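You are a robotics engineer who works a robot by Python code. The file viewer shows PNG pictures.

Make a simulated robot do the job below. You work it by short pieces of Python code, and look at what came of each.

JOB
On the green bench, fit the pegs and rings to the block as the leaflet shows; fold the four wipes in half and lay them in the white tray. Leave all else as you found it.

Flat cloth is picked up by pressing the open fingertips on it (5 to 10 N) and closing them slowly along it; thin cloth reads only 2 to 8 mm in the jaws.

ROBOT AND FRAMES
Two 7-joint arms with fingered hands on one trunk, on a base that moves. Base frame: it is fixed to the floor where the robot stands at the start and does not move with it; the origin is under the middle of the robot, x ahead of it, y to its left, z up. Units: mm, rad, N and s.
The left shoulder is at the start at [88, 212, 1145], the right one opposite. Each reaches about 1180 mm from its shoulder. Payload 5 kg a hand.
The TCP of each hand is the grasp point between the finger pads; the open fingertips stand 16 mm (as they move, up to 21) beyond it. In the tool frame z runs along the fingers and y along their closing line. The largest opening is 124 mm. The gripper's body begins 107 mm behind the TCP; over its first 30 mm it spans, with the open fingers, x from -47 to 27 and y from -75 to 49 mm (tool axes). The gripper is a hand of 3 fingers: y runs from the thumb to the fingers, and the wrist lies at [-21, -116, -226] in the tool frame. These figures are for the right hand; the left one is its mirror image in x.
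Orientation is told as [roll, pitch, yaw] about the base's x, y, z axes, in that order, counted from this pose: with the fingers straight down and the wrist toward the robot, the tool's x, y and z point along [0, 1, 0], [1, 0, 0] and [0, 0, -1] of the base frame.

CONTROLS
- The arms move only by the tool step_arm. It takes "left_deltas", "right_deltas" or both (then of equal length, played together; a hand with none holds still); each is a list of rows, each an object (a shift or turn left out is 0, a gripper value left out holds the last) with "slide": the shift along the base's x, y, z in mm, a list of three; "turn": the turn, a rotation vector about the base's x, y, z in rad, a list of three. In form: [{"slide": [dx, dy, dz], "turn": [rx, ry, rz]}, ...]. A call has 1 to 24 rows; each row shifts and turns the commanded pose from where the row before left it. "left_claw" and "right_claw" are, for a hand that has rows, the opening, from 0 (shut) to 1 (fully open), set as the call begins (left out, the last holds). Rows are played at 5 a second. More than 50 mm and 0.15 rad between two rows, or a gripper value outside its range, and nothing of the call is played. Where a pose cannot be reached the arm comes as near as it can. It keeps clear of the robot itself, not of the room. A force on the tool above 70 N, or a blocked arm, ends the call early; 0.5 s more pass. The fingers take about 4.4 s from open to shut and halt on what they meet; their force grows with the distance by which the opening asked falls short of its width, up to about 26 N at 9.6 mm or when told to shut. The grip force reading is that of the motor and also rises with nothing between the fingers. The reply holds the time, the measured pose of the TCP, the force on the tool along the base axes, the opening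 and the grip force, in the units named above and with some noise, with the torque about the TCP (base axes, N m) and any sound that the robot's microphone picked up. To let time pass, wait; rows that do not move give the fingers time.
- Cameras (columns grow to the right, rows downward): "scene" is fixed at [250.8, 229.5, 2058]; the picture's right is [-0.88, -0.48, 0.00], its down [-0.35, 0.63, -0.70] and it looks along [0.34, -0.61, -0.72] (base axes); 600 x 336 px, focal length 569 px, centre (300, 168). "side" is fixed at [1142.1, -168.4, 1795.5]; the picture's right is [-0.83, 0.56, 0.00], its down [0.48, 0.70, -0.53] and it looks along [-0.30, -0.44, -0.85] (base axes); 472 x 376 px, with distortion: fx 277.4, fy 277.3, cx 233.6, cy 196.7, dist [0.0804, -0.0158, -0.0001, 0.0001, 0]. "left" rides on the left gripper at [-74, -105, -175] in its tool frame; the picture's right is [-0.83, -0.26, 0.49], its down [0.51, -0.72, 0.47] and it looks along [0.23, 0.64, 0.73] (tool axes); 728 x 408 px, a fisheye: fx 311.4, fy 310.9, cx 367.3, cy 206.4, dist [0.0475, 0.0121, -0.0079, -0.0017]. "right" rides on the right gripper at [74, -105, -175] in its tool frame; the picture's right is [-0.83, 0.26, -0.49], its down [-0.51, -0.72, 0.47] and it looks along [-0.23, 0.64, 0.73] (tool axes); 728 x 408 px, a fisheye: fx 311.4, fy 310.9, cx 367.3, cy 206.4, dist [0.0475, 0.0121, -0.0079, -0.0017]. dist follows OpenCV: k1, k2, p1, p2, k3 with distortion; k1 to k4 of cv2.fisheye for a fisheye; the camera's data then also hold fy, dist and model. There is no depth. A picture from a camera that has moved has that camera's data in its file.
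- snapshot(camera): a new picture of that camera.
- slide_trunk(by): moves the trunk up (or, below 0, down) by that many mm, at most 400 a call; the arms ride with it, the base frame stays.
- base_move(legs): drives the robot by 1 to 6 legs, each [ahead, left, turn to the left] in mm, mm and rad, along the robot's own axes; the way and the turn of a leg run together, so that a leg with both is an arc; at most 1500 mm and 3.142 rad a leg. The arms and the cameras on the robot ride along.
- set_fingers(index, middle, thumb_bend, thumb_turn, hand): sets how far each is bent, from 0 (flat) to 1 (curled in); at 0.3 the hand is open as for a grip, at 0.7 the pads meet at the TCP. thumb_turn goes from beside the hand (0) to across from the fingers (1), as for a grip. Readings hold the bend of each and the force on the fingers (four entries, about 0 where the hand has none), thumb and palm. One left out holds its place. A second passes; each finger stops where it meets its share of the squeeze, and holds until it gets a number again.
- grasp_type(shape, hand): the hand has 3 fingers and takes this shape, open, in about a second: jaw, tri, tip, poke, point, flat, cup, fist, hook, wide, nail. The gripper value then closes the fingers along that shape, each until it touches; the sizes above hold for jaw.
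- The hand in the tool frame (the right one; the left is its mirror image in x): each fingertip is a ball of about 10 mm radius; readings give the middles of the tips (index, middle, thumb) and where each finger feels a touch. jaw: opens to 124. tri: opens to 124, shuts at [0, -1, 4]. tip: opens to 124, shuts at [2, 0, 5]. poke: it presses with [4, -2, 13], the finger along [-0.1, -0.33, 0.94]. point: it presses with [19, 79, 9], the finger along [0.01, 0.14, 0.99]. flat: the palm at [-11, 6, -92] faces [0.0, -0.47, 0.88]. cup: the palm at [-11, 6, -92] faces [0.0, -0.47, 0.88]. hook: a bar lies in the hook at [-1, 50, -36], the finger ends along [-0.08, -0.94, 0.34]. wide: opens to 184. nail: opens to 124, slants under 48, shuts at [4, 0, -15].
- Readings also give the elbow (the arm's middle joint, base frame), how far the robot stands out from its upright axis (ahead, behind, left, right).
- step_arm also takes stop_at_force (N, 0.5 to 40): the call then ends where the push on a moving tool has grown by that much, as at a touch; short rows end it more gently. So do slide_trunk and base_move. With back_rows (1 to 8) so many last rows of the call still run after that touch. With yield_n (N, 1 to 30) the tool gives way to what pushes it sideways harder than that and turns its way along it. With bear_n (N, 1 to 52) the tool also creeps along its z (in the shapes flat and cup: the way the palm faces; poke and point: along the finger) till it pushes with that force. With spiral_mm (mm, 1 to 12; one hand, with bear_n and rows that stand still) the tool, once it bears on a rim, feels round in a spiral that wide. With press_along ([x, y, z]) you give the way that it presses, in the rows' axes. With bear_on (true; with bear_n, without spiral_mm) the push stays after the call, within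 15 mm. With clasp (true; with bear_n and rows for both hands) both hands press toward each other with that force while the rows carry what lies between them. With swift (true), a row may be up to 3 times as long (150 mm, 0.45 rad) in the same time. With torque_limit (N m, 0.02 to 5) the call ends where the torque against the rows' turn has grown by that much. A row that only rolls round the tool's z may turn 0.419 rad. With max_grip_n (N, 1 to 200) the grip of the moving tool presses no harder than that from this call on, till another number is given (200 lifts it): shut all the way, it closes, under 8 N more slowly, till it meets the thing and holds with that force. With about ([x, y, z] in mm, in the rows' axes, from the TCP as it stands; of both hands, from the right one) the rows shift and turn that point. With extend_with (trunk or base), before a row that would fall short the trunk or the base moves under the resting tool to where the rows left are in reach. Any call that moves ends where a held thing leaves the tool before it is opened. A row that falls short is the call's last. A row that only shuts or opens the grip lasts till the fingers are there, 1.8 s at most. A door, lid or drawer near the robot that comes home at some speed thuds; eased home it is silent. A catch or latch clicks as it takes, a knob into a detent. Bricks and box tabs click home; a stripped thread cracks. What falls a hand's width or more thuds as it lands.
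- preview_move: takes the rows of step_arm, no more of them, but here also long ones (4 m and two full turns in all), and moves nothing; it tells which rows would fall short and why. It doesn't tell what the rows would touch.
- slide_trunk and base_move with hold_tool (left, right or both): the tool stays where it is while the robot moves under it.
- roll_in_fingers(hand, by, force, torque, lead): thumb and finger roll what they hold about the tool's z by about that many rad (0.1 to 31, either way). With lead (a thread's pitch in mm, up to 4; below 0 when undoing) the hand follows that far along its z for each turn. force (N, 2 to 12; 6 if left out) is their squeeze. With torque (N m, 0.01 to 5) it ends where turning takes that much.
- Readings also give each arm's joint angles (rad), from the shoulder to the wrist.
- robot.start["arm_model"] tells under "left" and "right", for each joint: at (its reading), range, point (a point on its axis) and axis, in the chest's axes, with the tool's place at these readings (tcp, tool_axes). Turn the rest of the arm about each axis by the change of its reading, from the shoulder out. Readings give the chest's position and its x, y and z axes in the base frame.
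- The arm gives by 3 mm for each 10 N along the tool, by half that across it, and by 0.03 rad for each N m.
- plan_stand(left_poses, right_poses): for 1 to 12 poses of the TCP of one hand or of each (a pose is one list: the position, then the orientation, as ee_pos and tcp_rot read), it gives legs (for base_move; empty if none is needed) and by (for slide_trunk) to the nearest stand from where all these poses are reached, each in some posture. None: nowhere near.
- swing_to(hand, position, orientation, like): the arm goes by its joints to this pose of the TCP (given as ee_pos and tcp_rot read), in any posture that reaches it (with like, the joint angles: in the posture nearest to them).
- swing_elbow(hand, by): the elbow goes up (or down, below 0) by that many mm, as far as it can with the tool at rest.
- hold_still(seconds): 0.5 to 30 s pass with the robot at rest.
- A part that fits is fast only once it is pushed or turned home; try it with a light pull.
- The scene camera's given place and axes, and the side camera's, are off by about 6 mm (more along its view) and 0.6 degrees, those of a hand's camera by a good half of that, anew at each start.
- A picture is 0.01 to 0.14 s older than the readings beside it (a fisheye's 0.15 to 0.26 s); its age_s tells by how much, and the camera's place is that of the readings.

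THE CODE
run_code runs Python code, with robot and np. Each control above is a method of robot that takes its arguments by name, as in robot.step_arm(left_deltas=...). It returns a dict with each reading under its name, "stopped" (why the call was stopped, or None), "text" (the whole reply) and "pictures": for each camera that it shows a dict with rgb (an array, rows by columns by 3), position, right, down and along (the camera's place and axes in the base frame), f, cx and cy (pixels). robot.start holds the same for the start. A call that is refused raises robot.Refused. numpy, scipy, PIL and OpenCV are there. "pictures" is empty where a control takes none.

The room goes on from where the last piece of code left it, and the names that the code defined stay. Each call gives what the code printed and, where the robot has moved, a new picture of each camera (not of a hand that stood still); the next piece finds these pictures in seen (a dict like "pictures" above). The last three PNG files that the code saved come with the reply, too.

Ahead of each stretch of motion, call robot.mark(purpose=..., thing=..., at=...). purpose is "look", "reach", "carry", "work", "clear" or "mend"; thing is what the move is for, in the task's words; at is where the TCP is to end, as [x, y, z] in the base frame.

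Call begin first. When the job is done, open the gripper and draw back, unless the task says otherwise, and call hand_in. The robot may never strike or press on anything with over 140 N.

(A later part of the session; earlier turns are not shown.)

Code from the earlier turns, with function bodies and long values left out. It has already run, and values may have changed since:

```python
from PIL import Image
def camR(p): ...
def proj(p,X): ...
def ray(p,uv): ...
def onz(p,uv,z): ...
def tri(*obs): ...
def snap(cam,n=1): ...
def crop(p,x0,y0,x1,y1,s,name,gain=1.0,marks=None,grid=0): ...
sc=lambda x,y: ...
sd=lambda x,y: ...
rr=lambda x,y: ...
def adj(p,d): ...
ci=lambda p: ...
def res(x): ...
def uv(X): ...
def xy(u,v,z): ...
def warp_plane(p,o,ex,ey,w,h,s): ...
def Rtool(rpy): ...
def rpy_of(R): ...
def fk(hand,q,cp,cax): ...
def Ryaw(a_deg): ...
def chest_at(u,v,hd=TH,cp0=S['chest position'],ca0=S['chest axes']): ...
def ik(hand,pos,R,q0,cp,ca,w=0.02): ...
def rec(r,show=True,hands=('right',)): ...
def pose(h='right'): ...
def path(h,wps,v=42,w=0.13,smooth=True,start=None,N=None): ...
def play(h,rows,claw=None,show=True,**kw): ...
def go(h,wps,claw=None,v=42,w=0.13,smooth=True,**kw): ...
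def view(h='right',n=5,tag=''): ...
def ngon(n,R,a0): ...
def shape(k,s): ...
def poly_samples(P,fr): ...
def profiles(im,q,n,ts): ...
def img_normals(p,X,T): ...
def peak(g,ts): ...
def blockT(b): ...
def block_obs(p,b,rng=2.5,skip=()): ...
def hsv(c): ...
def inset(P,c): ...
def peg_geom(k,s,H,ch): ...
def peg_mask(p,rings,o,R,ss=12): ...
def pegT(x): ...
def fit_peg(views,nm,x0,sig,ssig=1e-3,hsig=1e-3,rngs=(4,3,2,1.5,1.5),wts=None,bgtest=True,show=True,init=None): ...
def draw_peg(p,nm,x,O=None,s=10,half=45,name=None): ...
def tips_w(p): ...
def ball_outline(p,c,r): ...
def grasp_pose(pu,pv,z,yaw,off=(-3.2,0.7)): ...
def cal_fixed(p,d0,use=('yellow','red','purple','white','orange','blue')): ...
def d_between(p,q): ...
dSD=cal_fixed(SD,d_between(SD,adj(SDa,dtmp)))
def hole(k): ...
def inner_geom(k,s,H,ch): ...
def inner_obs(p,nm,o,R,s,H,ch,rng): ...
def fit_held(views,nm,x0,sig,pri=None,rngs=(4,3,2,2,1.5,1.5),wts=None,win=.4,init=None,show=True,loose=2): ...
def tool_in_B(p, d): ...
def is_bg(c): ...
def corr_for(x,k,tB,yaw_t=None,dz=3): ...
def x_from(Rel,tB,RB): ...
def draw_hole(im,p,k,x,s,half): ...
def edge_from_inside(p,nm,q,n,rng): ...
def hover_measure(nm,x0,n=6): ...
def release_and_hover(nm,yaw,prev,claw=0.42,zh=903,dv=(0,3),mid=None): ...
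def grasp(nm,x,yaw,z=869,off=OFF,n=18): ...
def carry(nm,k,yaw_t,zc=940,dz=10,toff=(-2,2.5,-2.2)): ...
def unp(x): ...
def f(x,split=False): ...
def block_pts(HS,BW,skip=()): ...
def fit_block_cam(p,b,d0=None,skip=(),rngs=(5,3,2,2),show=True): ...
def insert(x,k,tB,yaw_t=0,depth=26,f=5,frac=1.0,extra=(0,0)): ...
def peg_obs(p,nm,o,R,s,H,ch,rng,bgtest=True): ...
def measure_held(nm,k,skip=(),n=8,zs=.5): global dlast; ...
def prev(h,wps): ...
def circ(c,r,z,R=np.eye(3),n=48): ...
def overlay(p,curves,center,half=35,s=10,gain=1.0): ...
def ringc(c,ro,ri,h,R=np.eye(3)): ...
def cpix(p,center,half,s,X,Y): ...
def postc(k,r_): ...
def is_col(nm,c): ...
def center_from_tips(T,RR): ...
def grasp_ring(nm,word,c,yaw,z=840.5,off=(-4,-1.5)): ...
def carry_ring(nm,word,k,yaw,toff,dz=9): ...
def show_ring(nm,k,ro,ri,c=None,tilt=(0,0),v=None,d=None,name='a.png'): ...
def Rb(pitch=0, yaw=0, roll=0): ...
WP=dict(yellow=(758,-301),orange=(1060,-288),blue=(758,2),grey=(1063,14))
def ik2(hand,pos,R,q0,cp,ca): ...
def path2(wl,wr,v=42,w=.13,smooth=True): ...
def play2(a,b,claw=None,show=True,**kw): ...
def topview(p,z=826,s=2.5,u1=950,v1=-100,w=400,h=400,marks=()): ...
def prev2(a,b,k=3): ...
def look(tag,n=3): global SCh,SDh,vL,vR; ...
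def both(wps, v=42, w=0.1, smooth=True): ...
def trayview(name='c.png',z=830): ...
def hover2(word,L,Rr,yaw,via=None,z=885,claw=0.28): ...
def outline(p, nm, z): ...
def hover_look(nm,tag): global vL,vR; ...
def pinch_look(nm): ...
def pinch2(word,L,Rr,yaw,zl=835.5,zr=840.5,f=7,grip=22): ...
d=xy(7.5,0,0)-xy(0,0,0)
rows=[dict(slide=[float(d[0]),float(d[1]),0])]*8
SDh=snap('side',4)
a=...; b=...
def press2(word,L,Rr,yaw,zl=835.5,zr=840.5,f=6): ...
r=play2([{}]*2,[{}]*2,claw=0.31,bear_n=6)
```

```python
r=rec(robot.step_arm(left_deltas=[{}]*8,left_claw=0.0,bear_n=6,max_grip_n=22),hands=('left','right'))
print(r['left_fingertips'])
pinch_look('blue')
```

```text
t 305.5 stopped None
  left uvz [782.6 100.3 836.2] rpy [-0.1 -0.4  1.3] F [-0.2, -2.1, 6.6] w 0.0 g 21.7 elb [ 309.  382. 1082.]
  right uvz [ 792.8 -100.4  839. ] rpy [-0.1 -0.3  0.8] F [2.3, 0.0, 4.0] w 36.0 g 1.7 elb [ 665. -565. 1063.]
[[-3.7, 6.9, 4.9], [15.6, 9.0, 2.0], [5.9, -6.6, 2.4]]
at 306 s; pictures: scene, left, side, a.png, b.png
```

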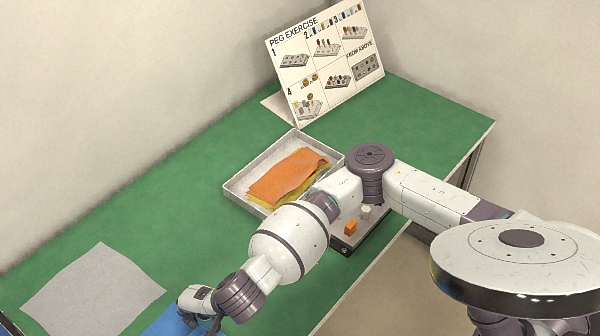

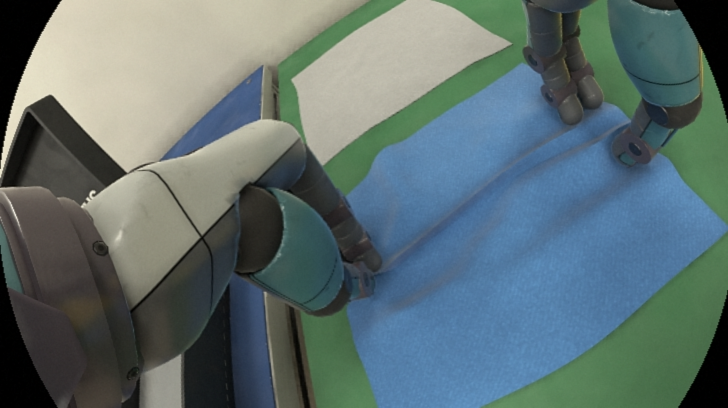

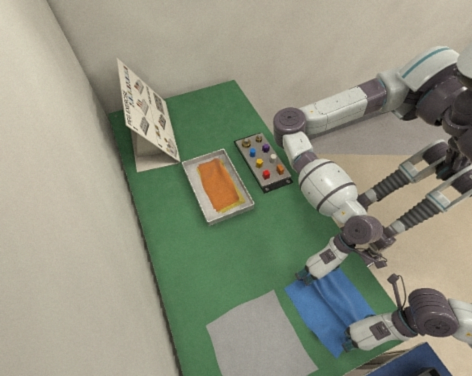

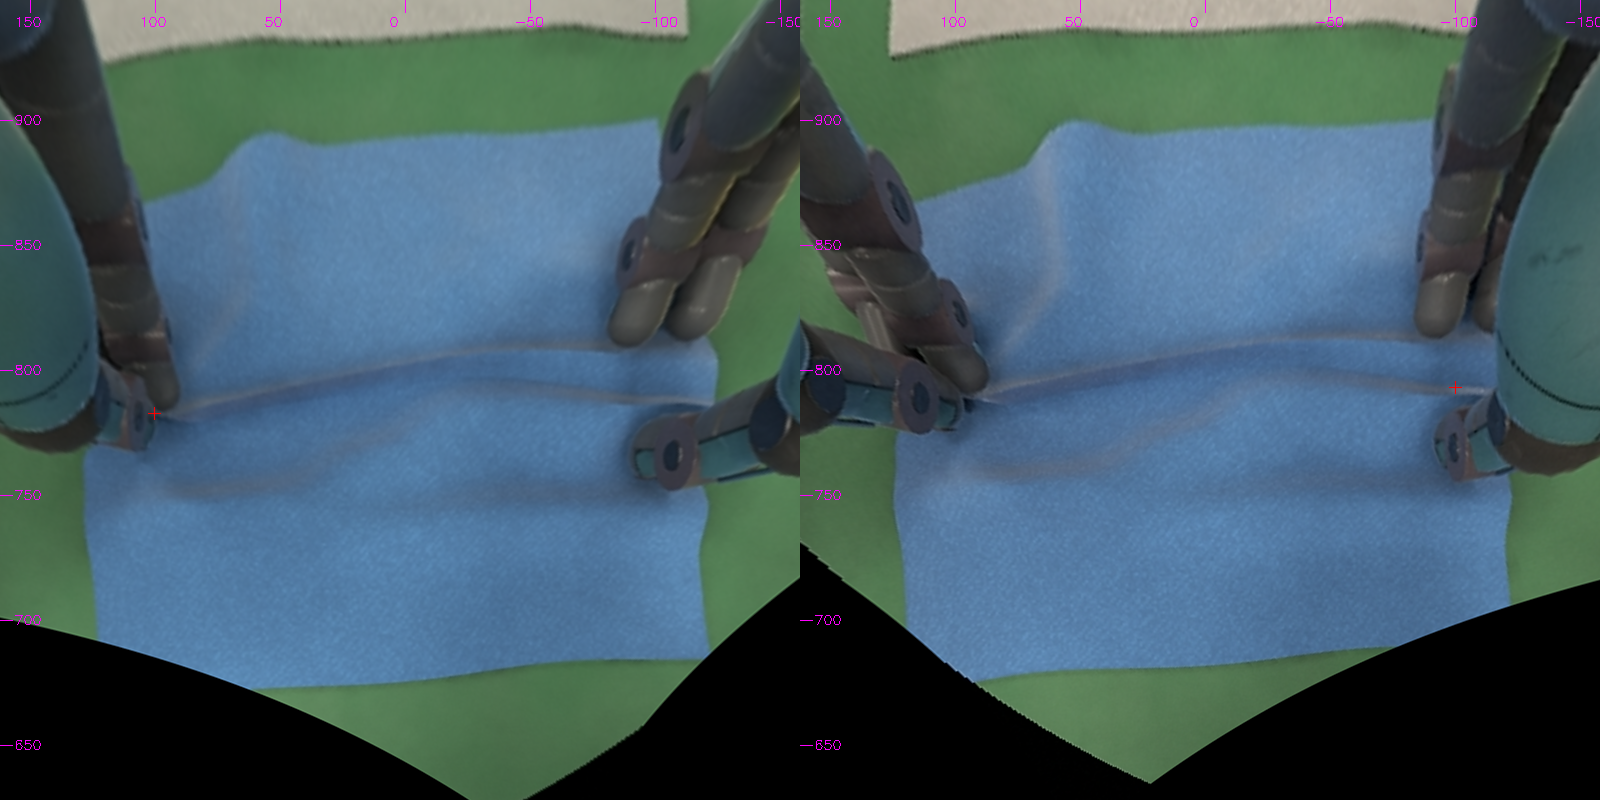

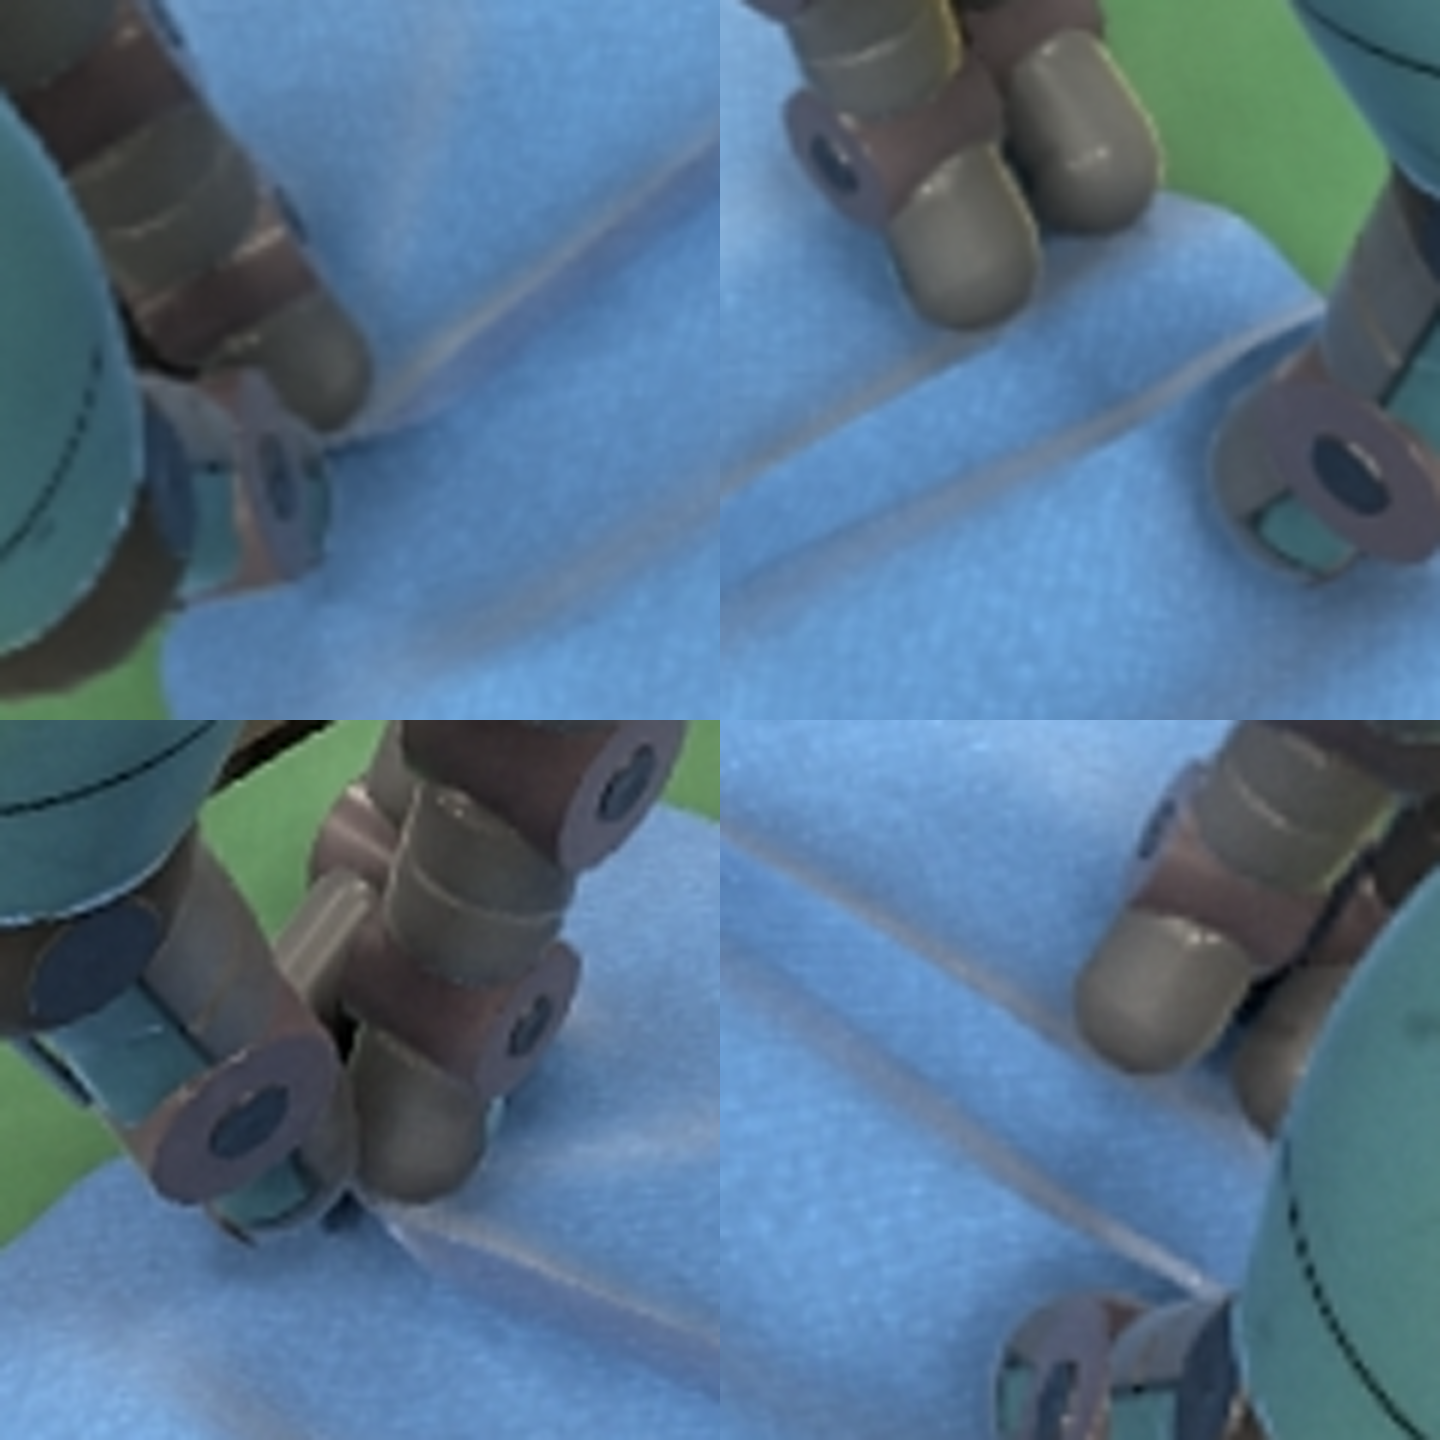

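```python
robot.mark(purpose='mend',thing='blue wipe',at=list(xy(630,-97,841)))
a,b=path2([(xy(783,101,839),Rb(0,1),1.5),(xy(783,101,868),Rb(0,1),10)],[(xy(793,-100,843),Rb(0,1),2),(xy(793,-100,870),Rb(0,1),9)],smooth=False)
r=rec(robot.step_arm(left_deltas=a,right_deltas=b,left_claw=0.12),show=False,hands=('left','right'))
a,b=path2([(xy(700,98,870),Rb(3,0),22),(xy(672,97,856),Rb(4,0),14),(xy(670,97,840),Rb(4,0),8)],[(xy(717,-98,874),Rb(3,0),22),(xy(691,-97,860),Rb(4,0),14),(xy(689,-97,844.5),Rb(4,0),8)],smooth=False)
da=xy(-50,0,0)-xy(0,0,0); db=xy(-60,0,0)-xy(0,0,0)
ra=[dict(slide=[float(x) for x in da/8])]*8; rb=[dict(slide=[float(x) for x in db/8])]*8
prev2(a+ra,b+rb)
r=play2(a,b,claw=0.1)
WP['blue']=(770,2)
hover_look('blue','near hem')
```

```text
17 every row is in reach
left fingertips at the last pose, as now bent (base frame): [[642.0, -35.0, 833.0], [647.0, -11.0, 833.0], [610.0, -20.0, 837.0]]
right fingertips at the last pose, as now bent (base frame): [[629.0, -213.0, 839.0], [624.0, -235.0, 838.0], [569.0, -209.0, 843.0]]
t 309.5 stopped None
  left uvz [670.7  97.7 839.7] rpy [0.3 4.  0.2] F [-0.1, -0.2, 0.9] w 14.7 g 0.0 elb [ 234.  398. 1139.]
  right uvz [689.2 -96.6 845. ] rpy [0.4 4.2 0.3] F [-0.2, -0.2, 0.1] w 9.9 g 0.1 elb [ 663. -556. 1050.]
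at 309 s; pictures: scene, right, left, side, a.png
```

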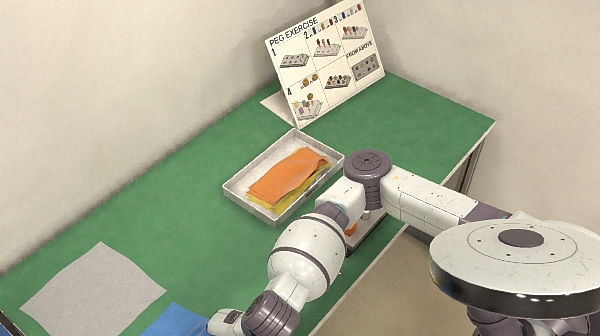

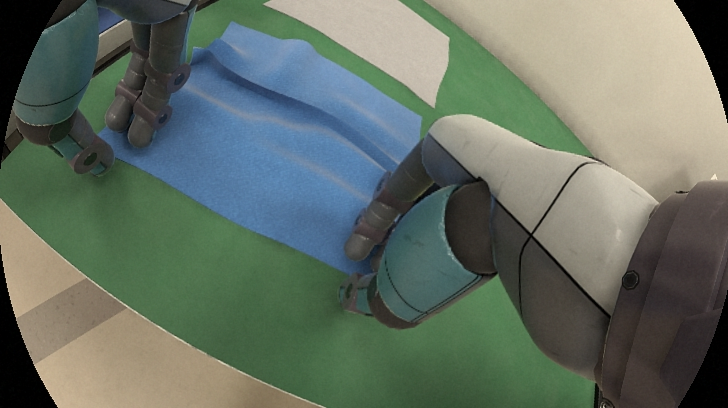

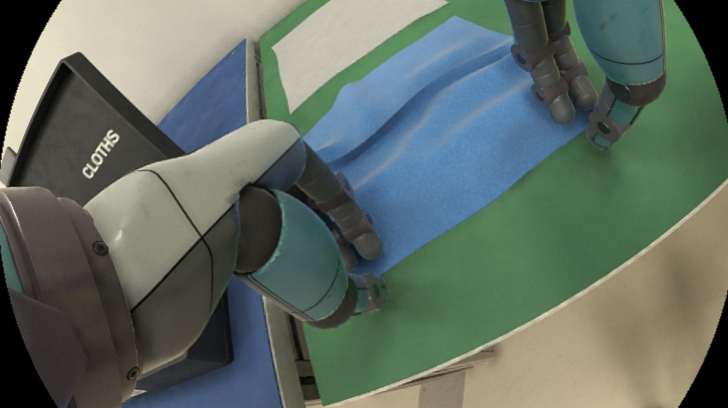

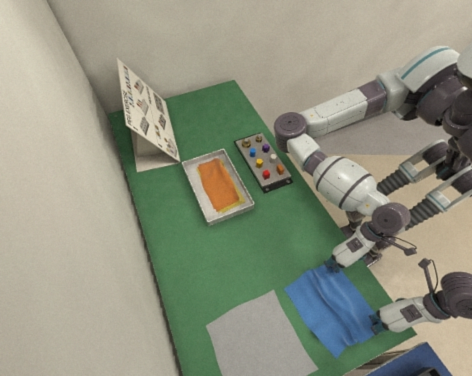

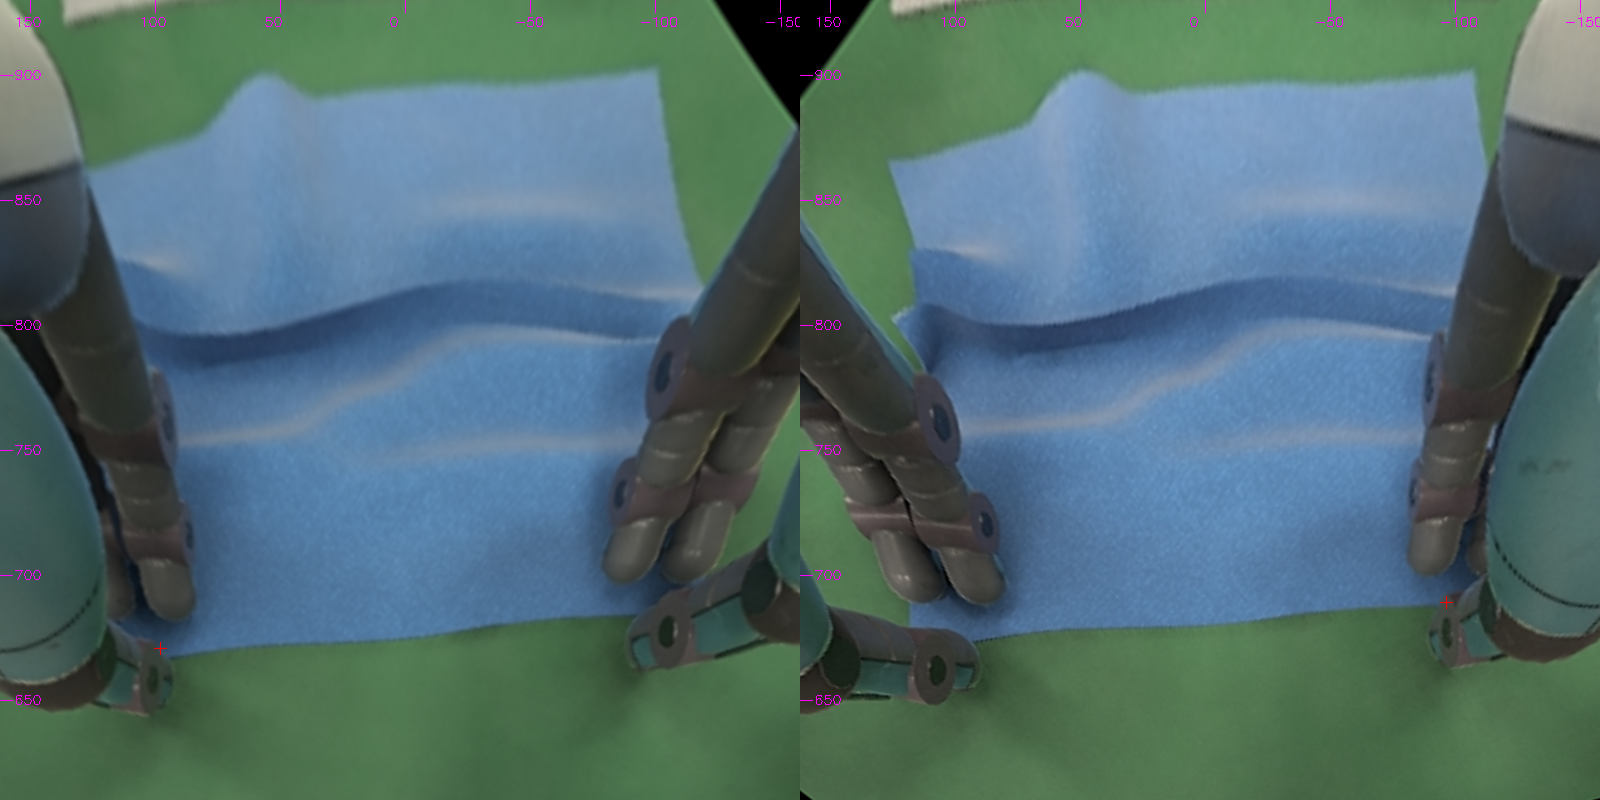

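```python
r=play2([{}]*6,[{}]*6,bear_n=4,show=False)
da=xy(-50,0,0)-xy(0,0,0); db=xy(-58,0,0)-xy(0,0,0)
ra=[dict(slide=[float(x) for x in da/8])]*8; rb=[dict(slide=[float(x) for x in db/8])]*8
r=play2(ra,rb,bear_n=4)
WP['blue']=(750,2)
hover_look('blue','near hem pulled')
```

```text
t 313.1 stopped None
  left uvz [620.8  97.4 837.1] rpy [0.  4.  0.1] F [1.9, -0.6, 4.1] w 14.1 g 0.0 elb [ 194.  399. 1177.]
  right uvz [631.7 -96.9 840.4] rpy [0.3 3.9 0.3] F [2.4, 0.3, 3.5] w 11.1 g 0.0 elb [ 661. -542. 1031.]
at 313 s; pictures: scene, right, left, side, a.png
```

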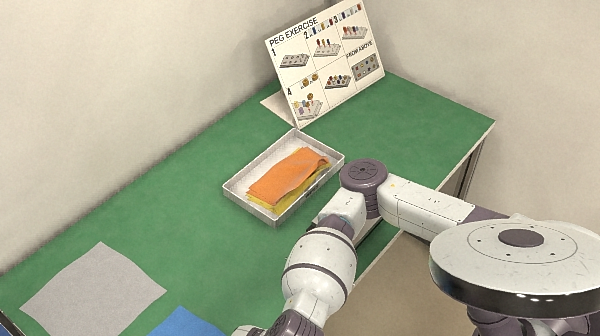

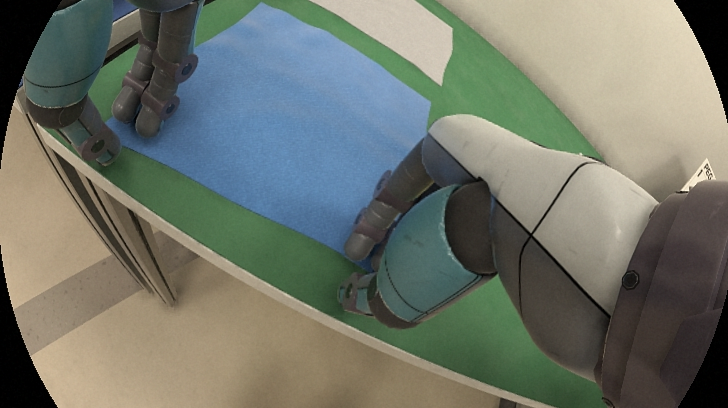

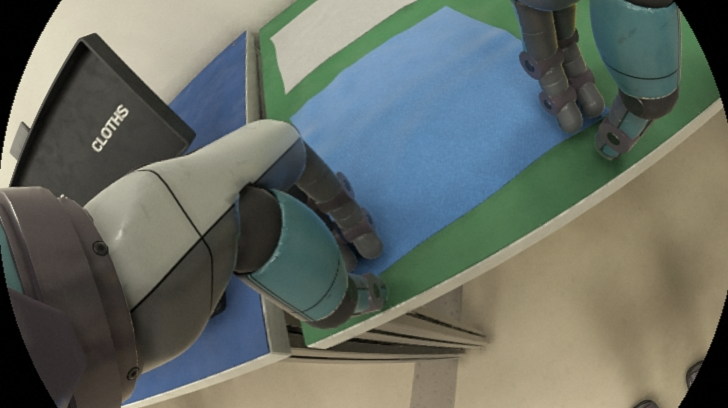

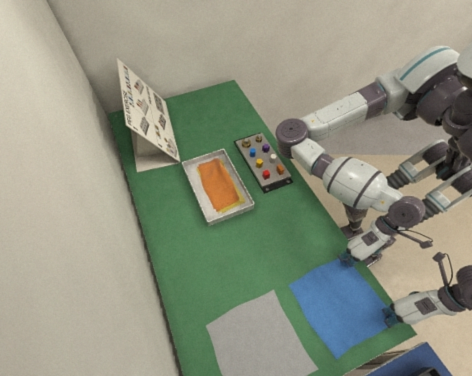

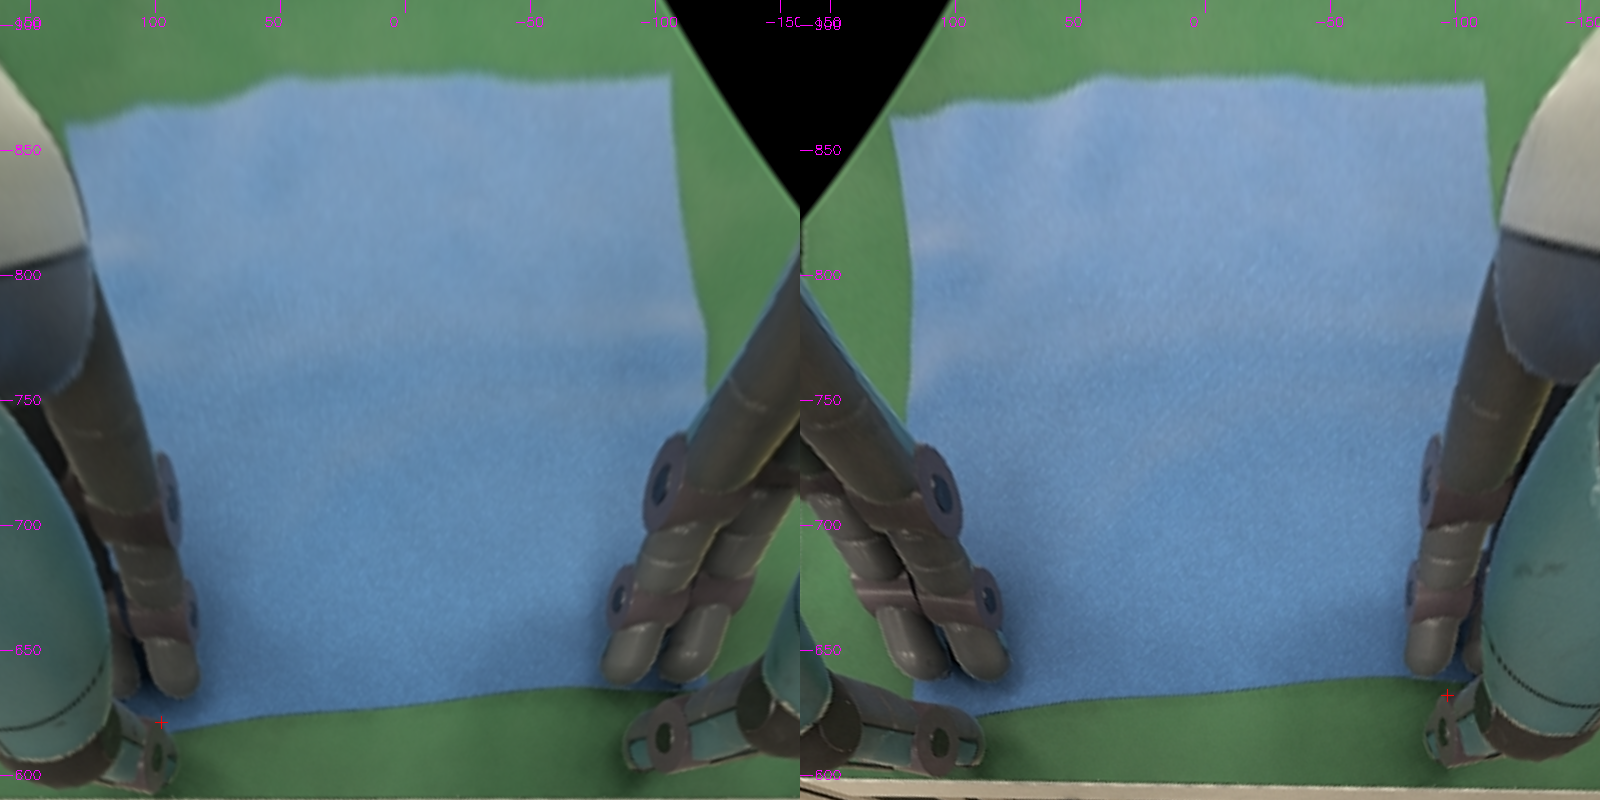

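```python
Lb,Rbl,yawb=(730.3,98),(745.3,-101),3
robot.mark(purpose='reach',thing='blue wipe',at=list(xy(*Rbl,843)))
a,b=path2([(xy(621,97,850),Rb(4,0),7),(xy(700,98,862),Rb(3,yawb),14),(xy(*Lb,856),Rb(3,yawb),10),(xy(*Lb,842),Rb(3,yawb),7)],[(xy(632,-97,854),Rb(4,0),7),(xy(714,-100,866),Rb(3,yawb),14),(xy(*Rbl,860),Rb(3,yawb),10),(xy(*Rbl,846.5),Rb(3,yawb),7)],smooth=False)
r=play2(a[:2],b[:2],show=False)
r=play2(a[2:],b[2:],claw=0.56)
WP['blue']=(750,2)
hover_look('blue','hover blue3')
```

```text
t 316.9 stopped None
  left uvz [730.4  97.7 840.7] rpy [0.2 3.2 3. ] F [-0.2, 0.0, 1.4] w 67.5 g 0.0 elb [ 281.  389. 1099.]
  right uvz [ 745.2 -100.7  844.5] rpy [-0.3  3.3  2.8] F [-0.1, -0.1, 0.1] w 67.5 g 0.0 elb [ 669. -568. 1095.]
at 317 s; pictures: scene, right, left, side, a.png
```

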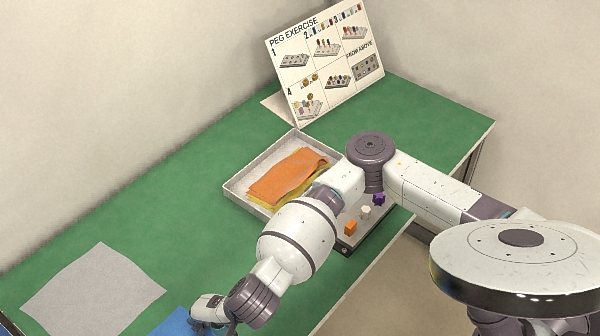

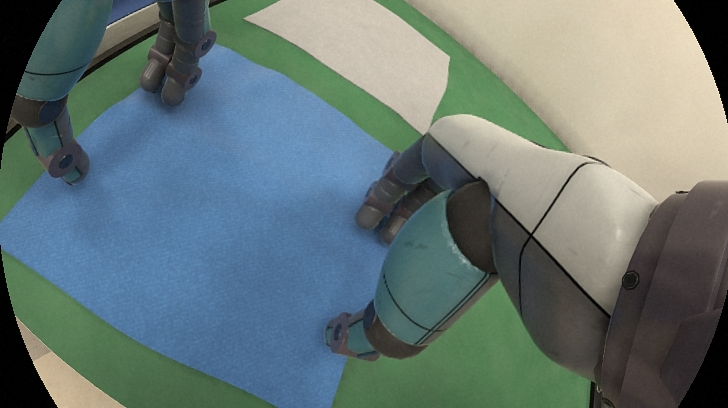

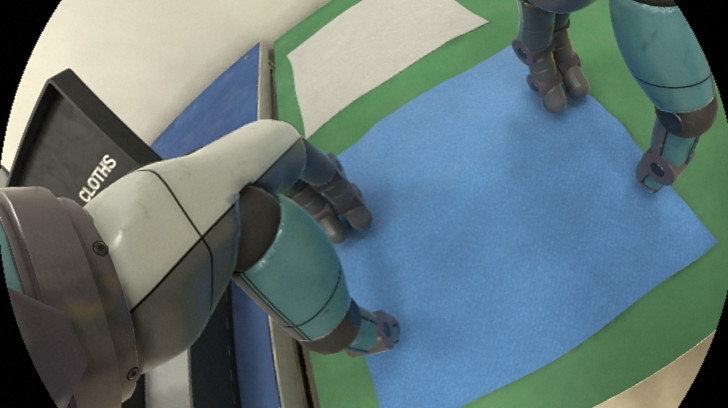

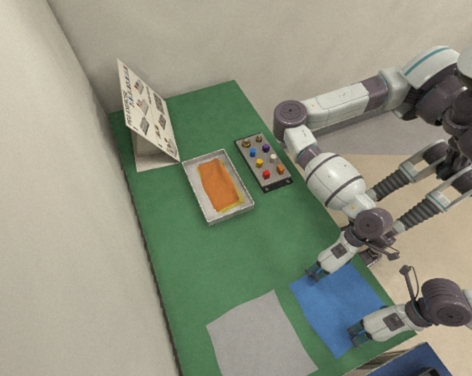

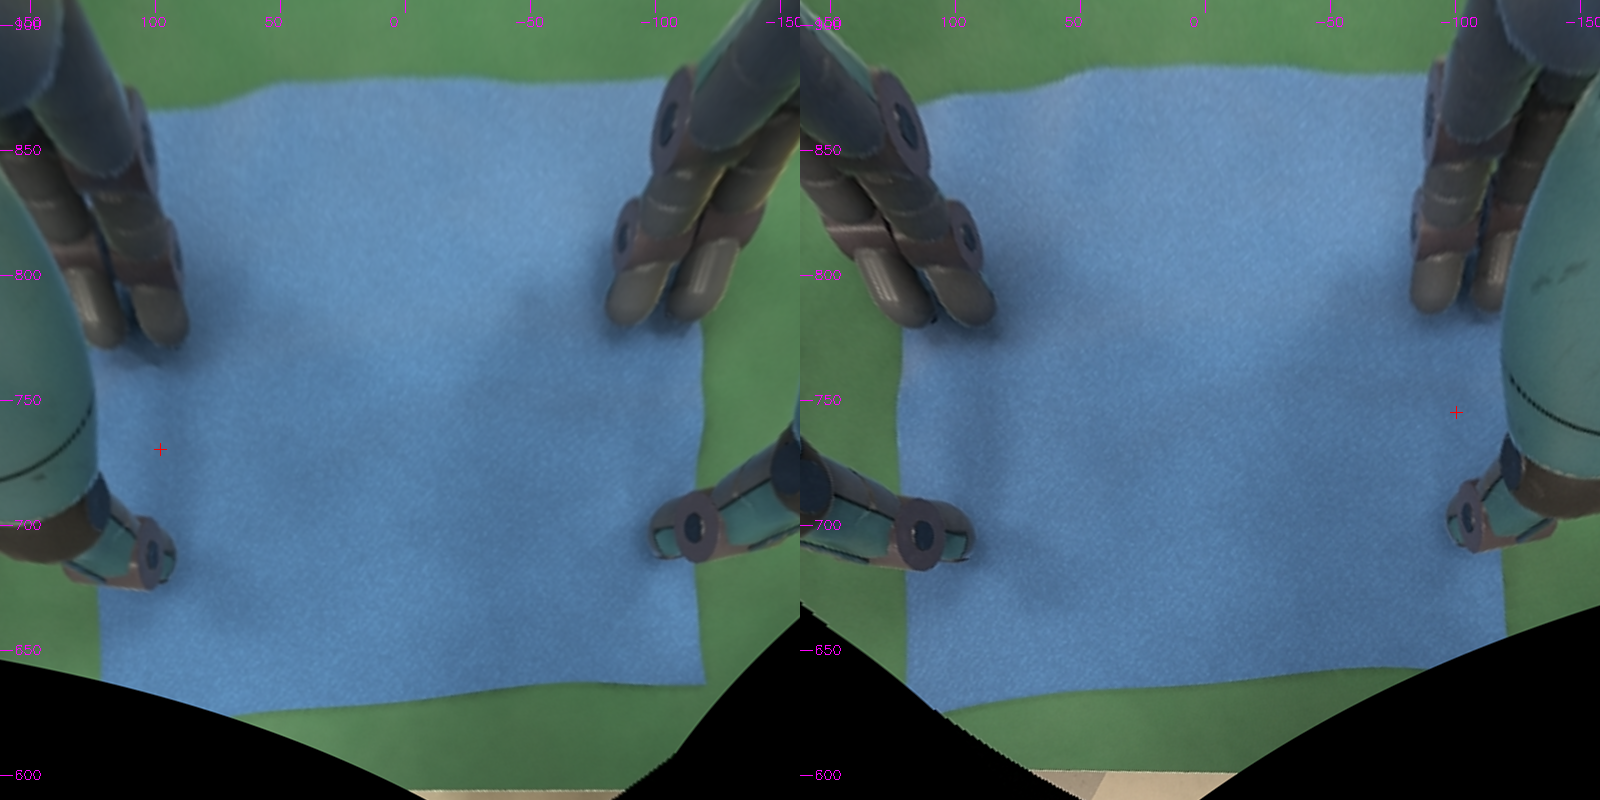

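```python
d=[float(x) for x in xy(3,0,0)-xy(0,0,0)]
r=play2([{}]*6,[dict(slide=d)]+[{}]*5,bear_n=5)
robot.mark(purpose='work',thing='blue wipe',at=list(pose('right')[0]))
rows=[dict(slide=[0,0,-.35])]*6
r=play2(rows,rows,claw=0.2,bear_n=5)
for h in('left','right'): print(r[h+'_fingertips'])
pinch_look('blue')
```

```text
t 318.6 stopped None
  left uvz [729.2  97.4 837.4] rpy [0.3 2.9 3. ] F [0.2, -0.1, 3.4] w 67.5 g 0.1 elb [ 280.  390. 1098.]
  right uvz [ 747.4 -100.6  842.1] rpy [-0.1  2.7  2.8] F [-0.3, -0.3, 5.6] w 69.3 g 0.0 elb [ 669. -569. 1093.]
t 322.1 stopped None
  left uvz [729.5  96.9 836.7] rpy [0.1 2.8 2.9] F [-0.8, -0.7, 7.1] w 24.0 g 0.0 elb [ 280.  390. 1098.]
  right uvz [ 746.7 -100.6  839.7] rpy [-0.1  3.   2.9] F [-2.0, 0.5, 5.9] w 12.3 g 0.2 elb [ 669. -569. 1091.]
[[-8.0, 21.6, 4.8], [16.1, 22.3, 3.4], [0.0, -24.1, 4.0]]
[[7.9, 20.4, 4.4], [-16.6, 11.0, 4.2], [-0.2, -15.6, 3.7]]
at 322 s; pictures: scene, right, left, side, a.png, b.png
```

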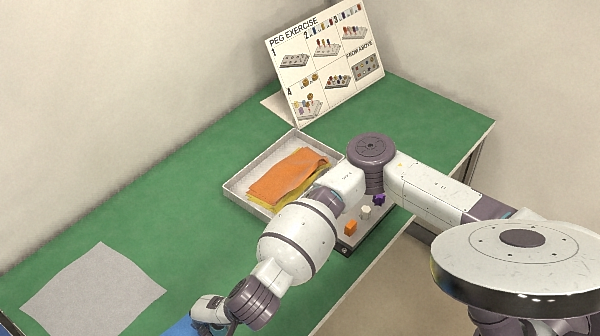

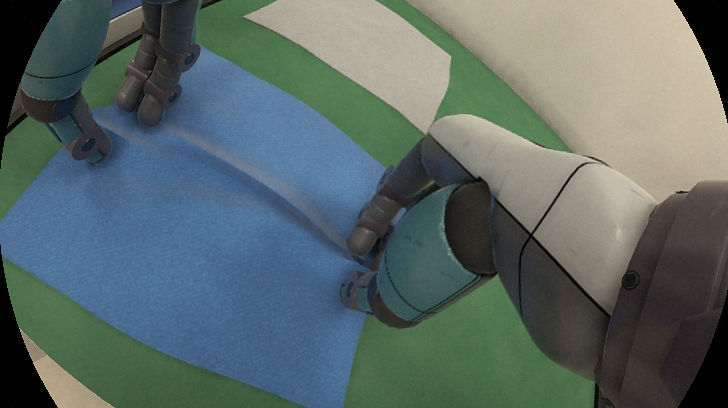

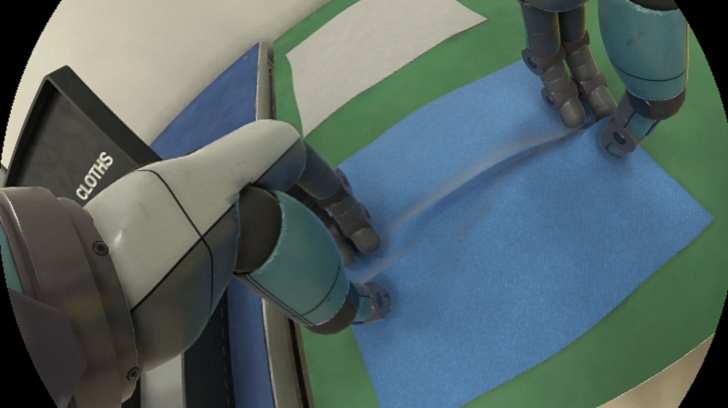

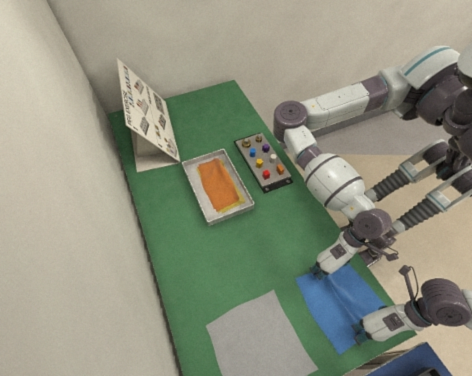

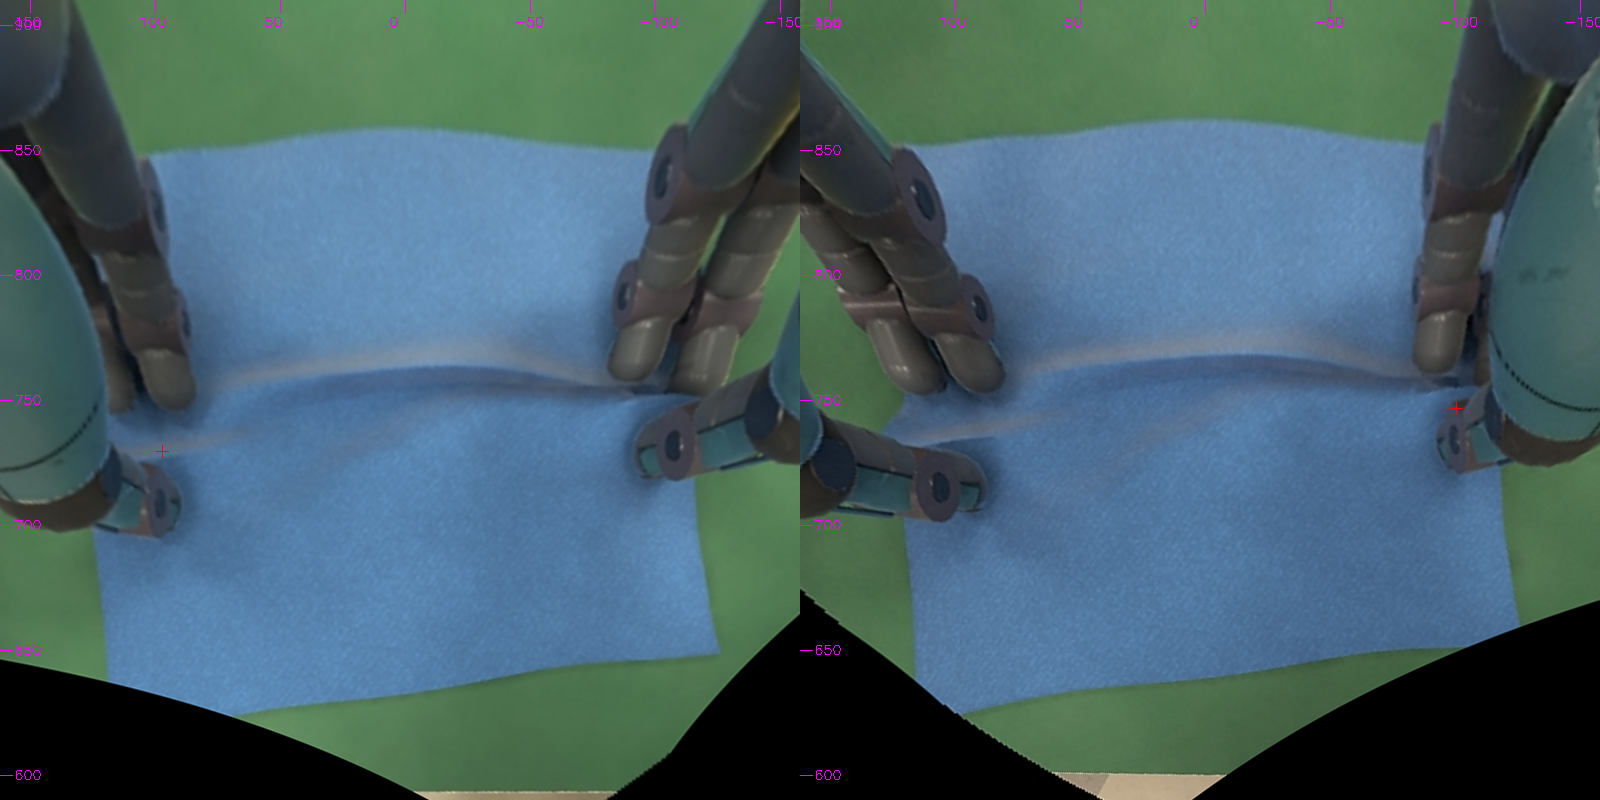

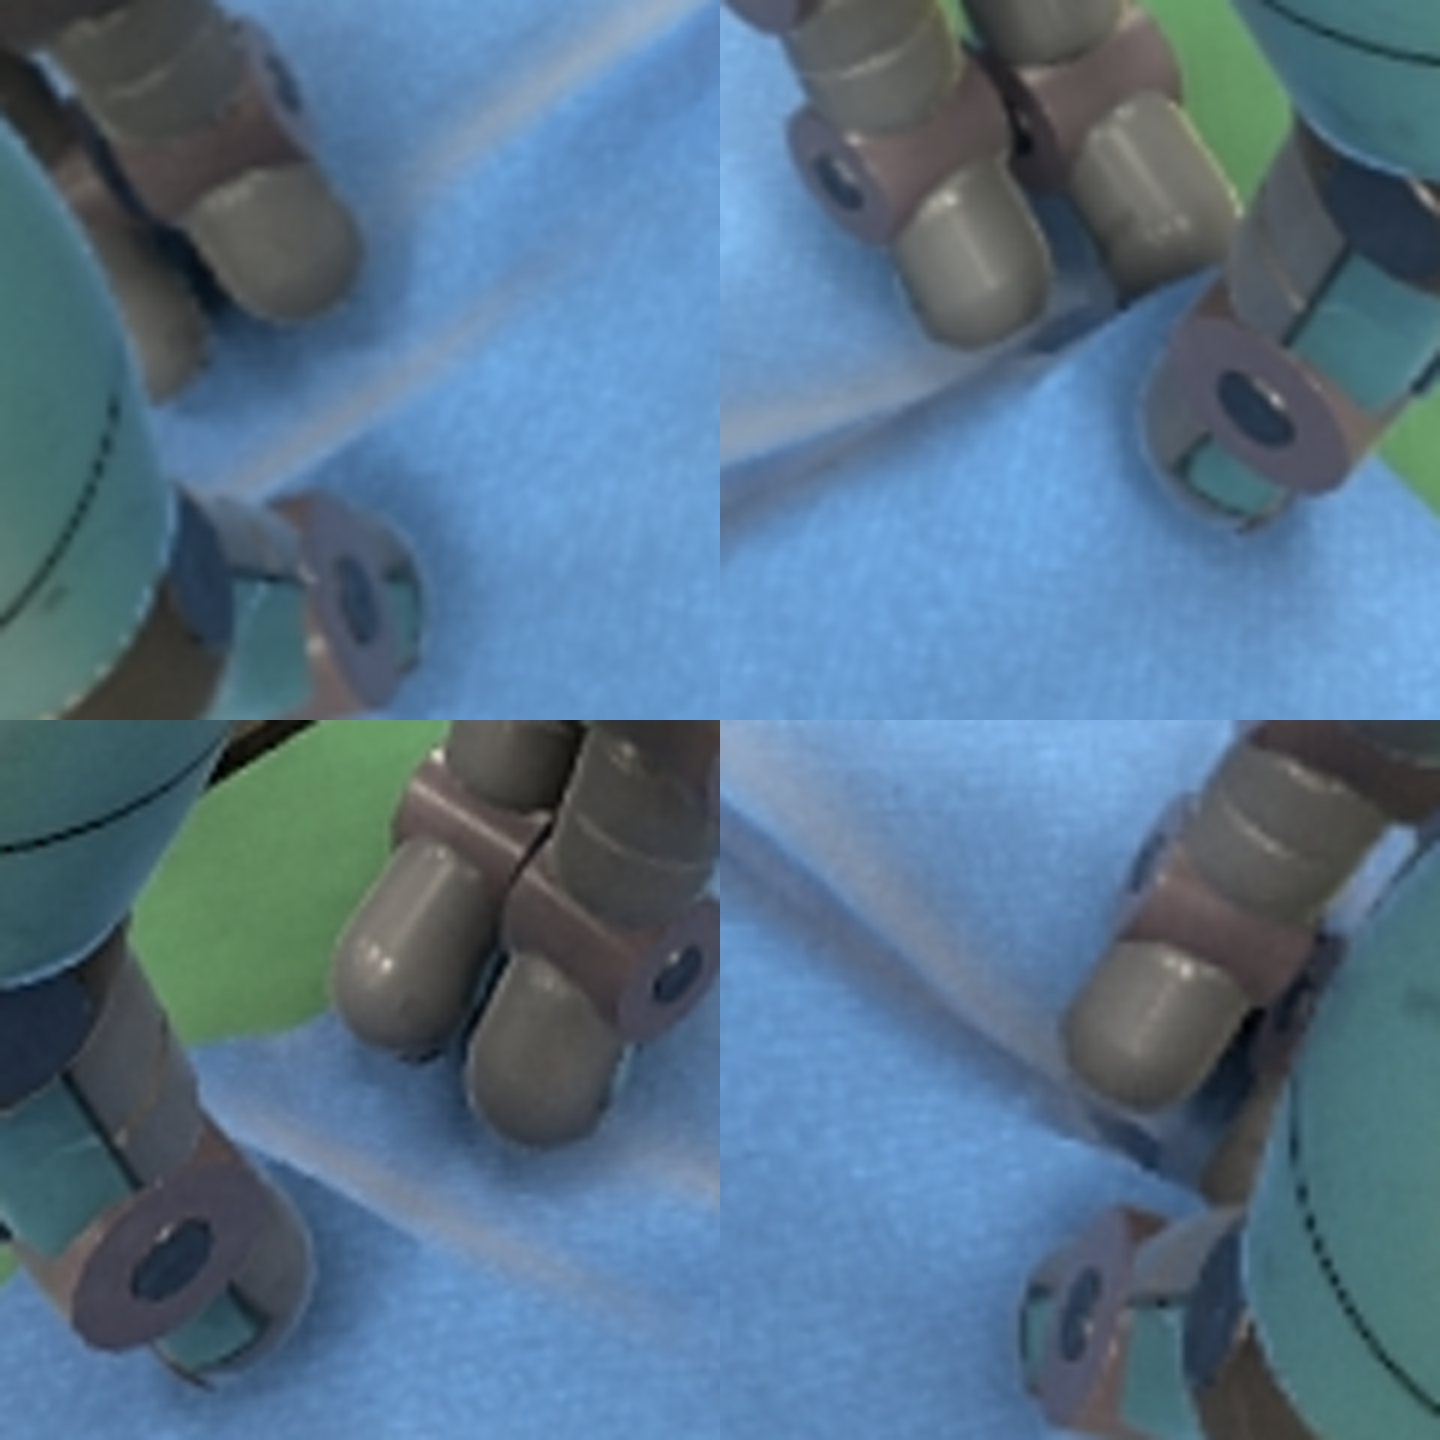

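```python
pl,pr=uv(pose('left')[0]),uv(pose('right')[0])
a,b=path2([(xy(pl[0],pl[1],pl[2]-.8),Rb(-1,3))],[(xy(pr[0],pr[1],pr[2]-.3),Rb(-1.5,3))],w=.04,smooth=False)
r=play2(a+[{}],b+[{}],bear_n=6,show=False)
r=play2([{}]*6,[{}]*6,claw=0.0,bear_n=6,max_grip_n=22)
for h in('left','right'): print(r[h+'_fingertips'])
pinch_look('blue')
```

```text
t 325.8 stopped None
  left uvz [728.7  96.6 835.5] rpy [-0.3 -0.6  2.9] F [-2.0, -0.6, 6.6] w 0.0 g 22.2 elb [ 269.  392. 1106.]
  right uvz [ 747.  -101.1  837.9] rpy [-0.2 -1.5  3. ] F [-2.2, -0.1, 5.6] w 6.6 g 21.8 elb [ 669. -568. 1090.]
[[-3.0, 0.5, 4.5], [15.6, -1.1, 2.9], [2.0, -18.1, 2.9]]
[[7.6, 16.2, 3.9], [-16.4, 5.8, 2.7], [2.2, -3.6, 1.7]]
at 326 s; pictures: scene, right, left, side, a.png, b.png
```

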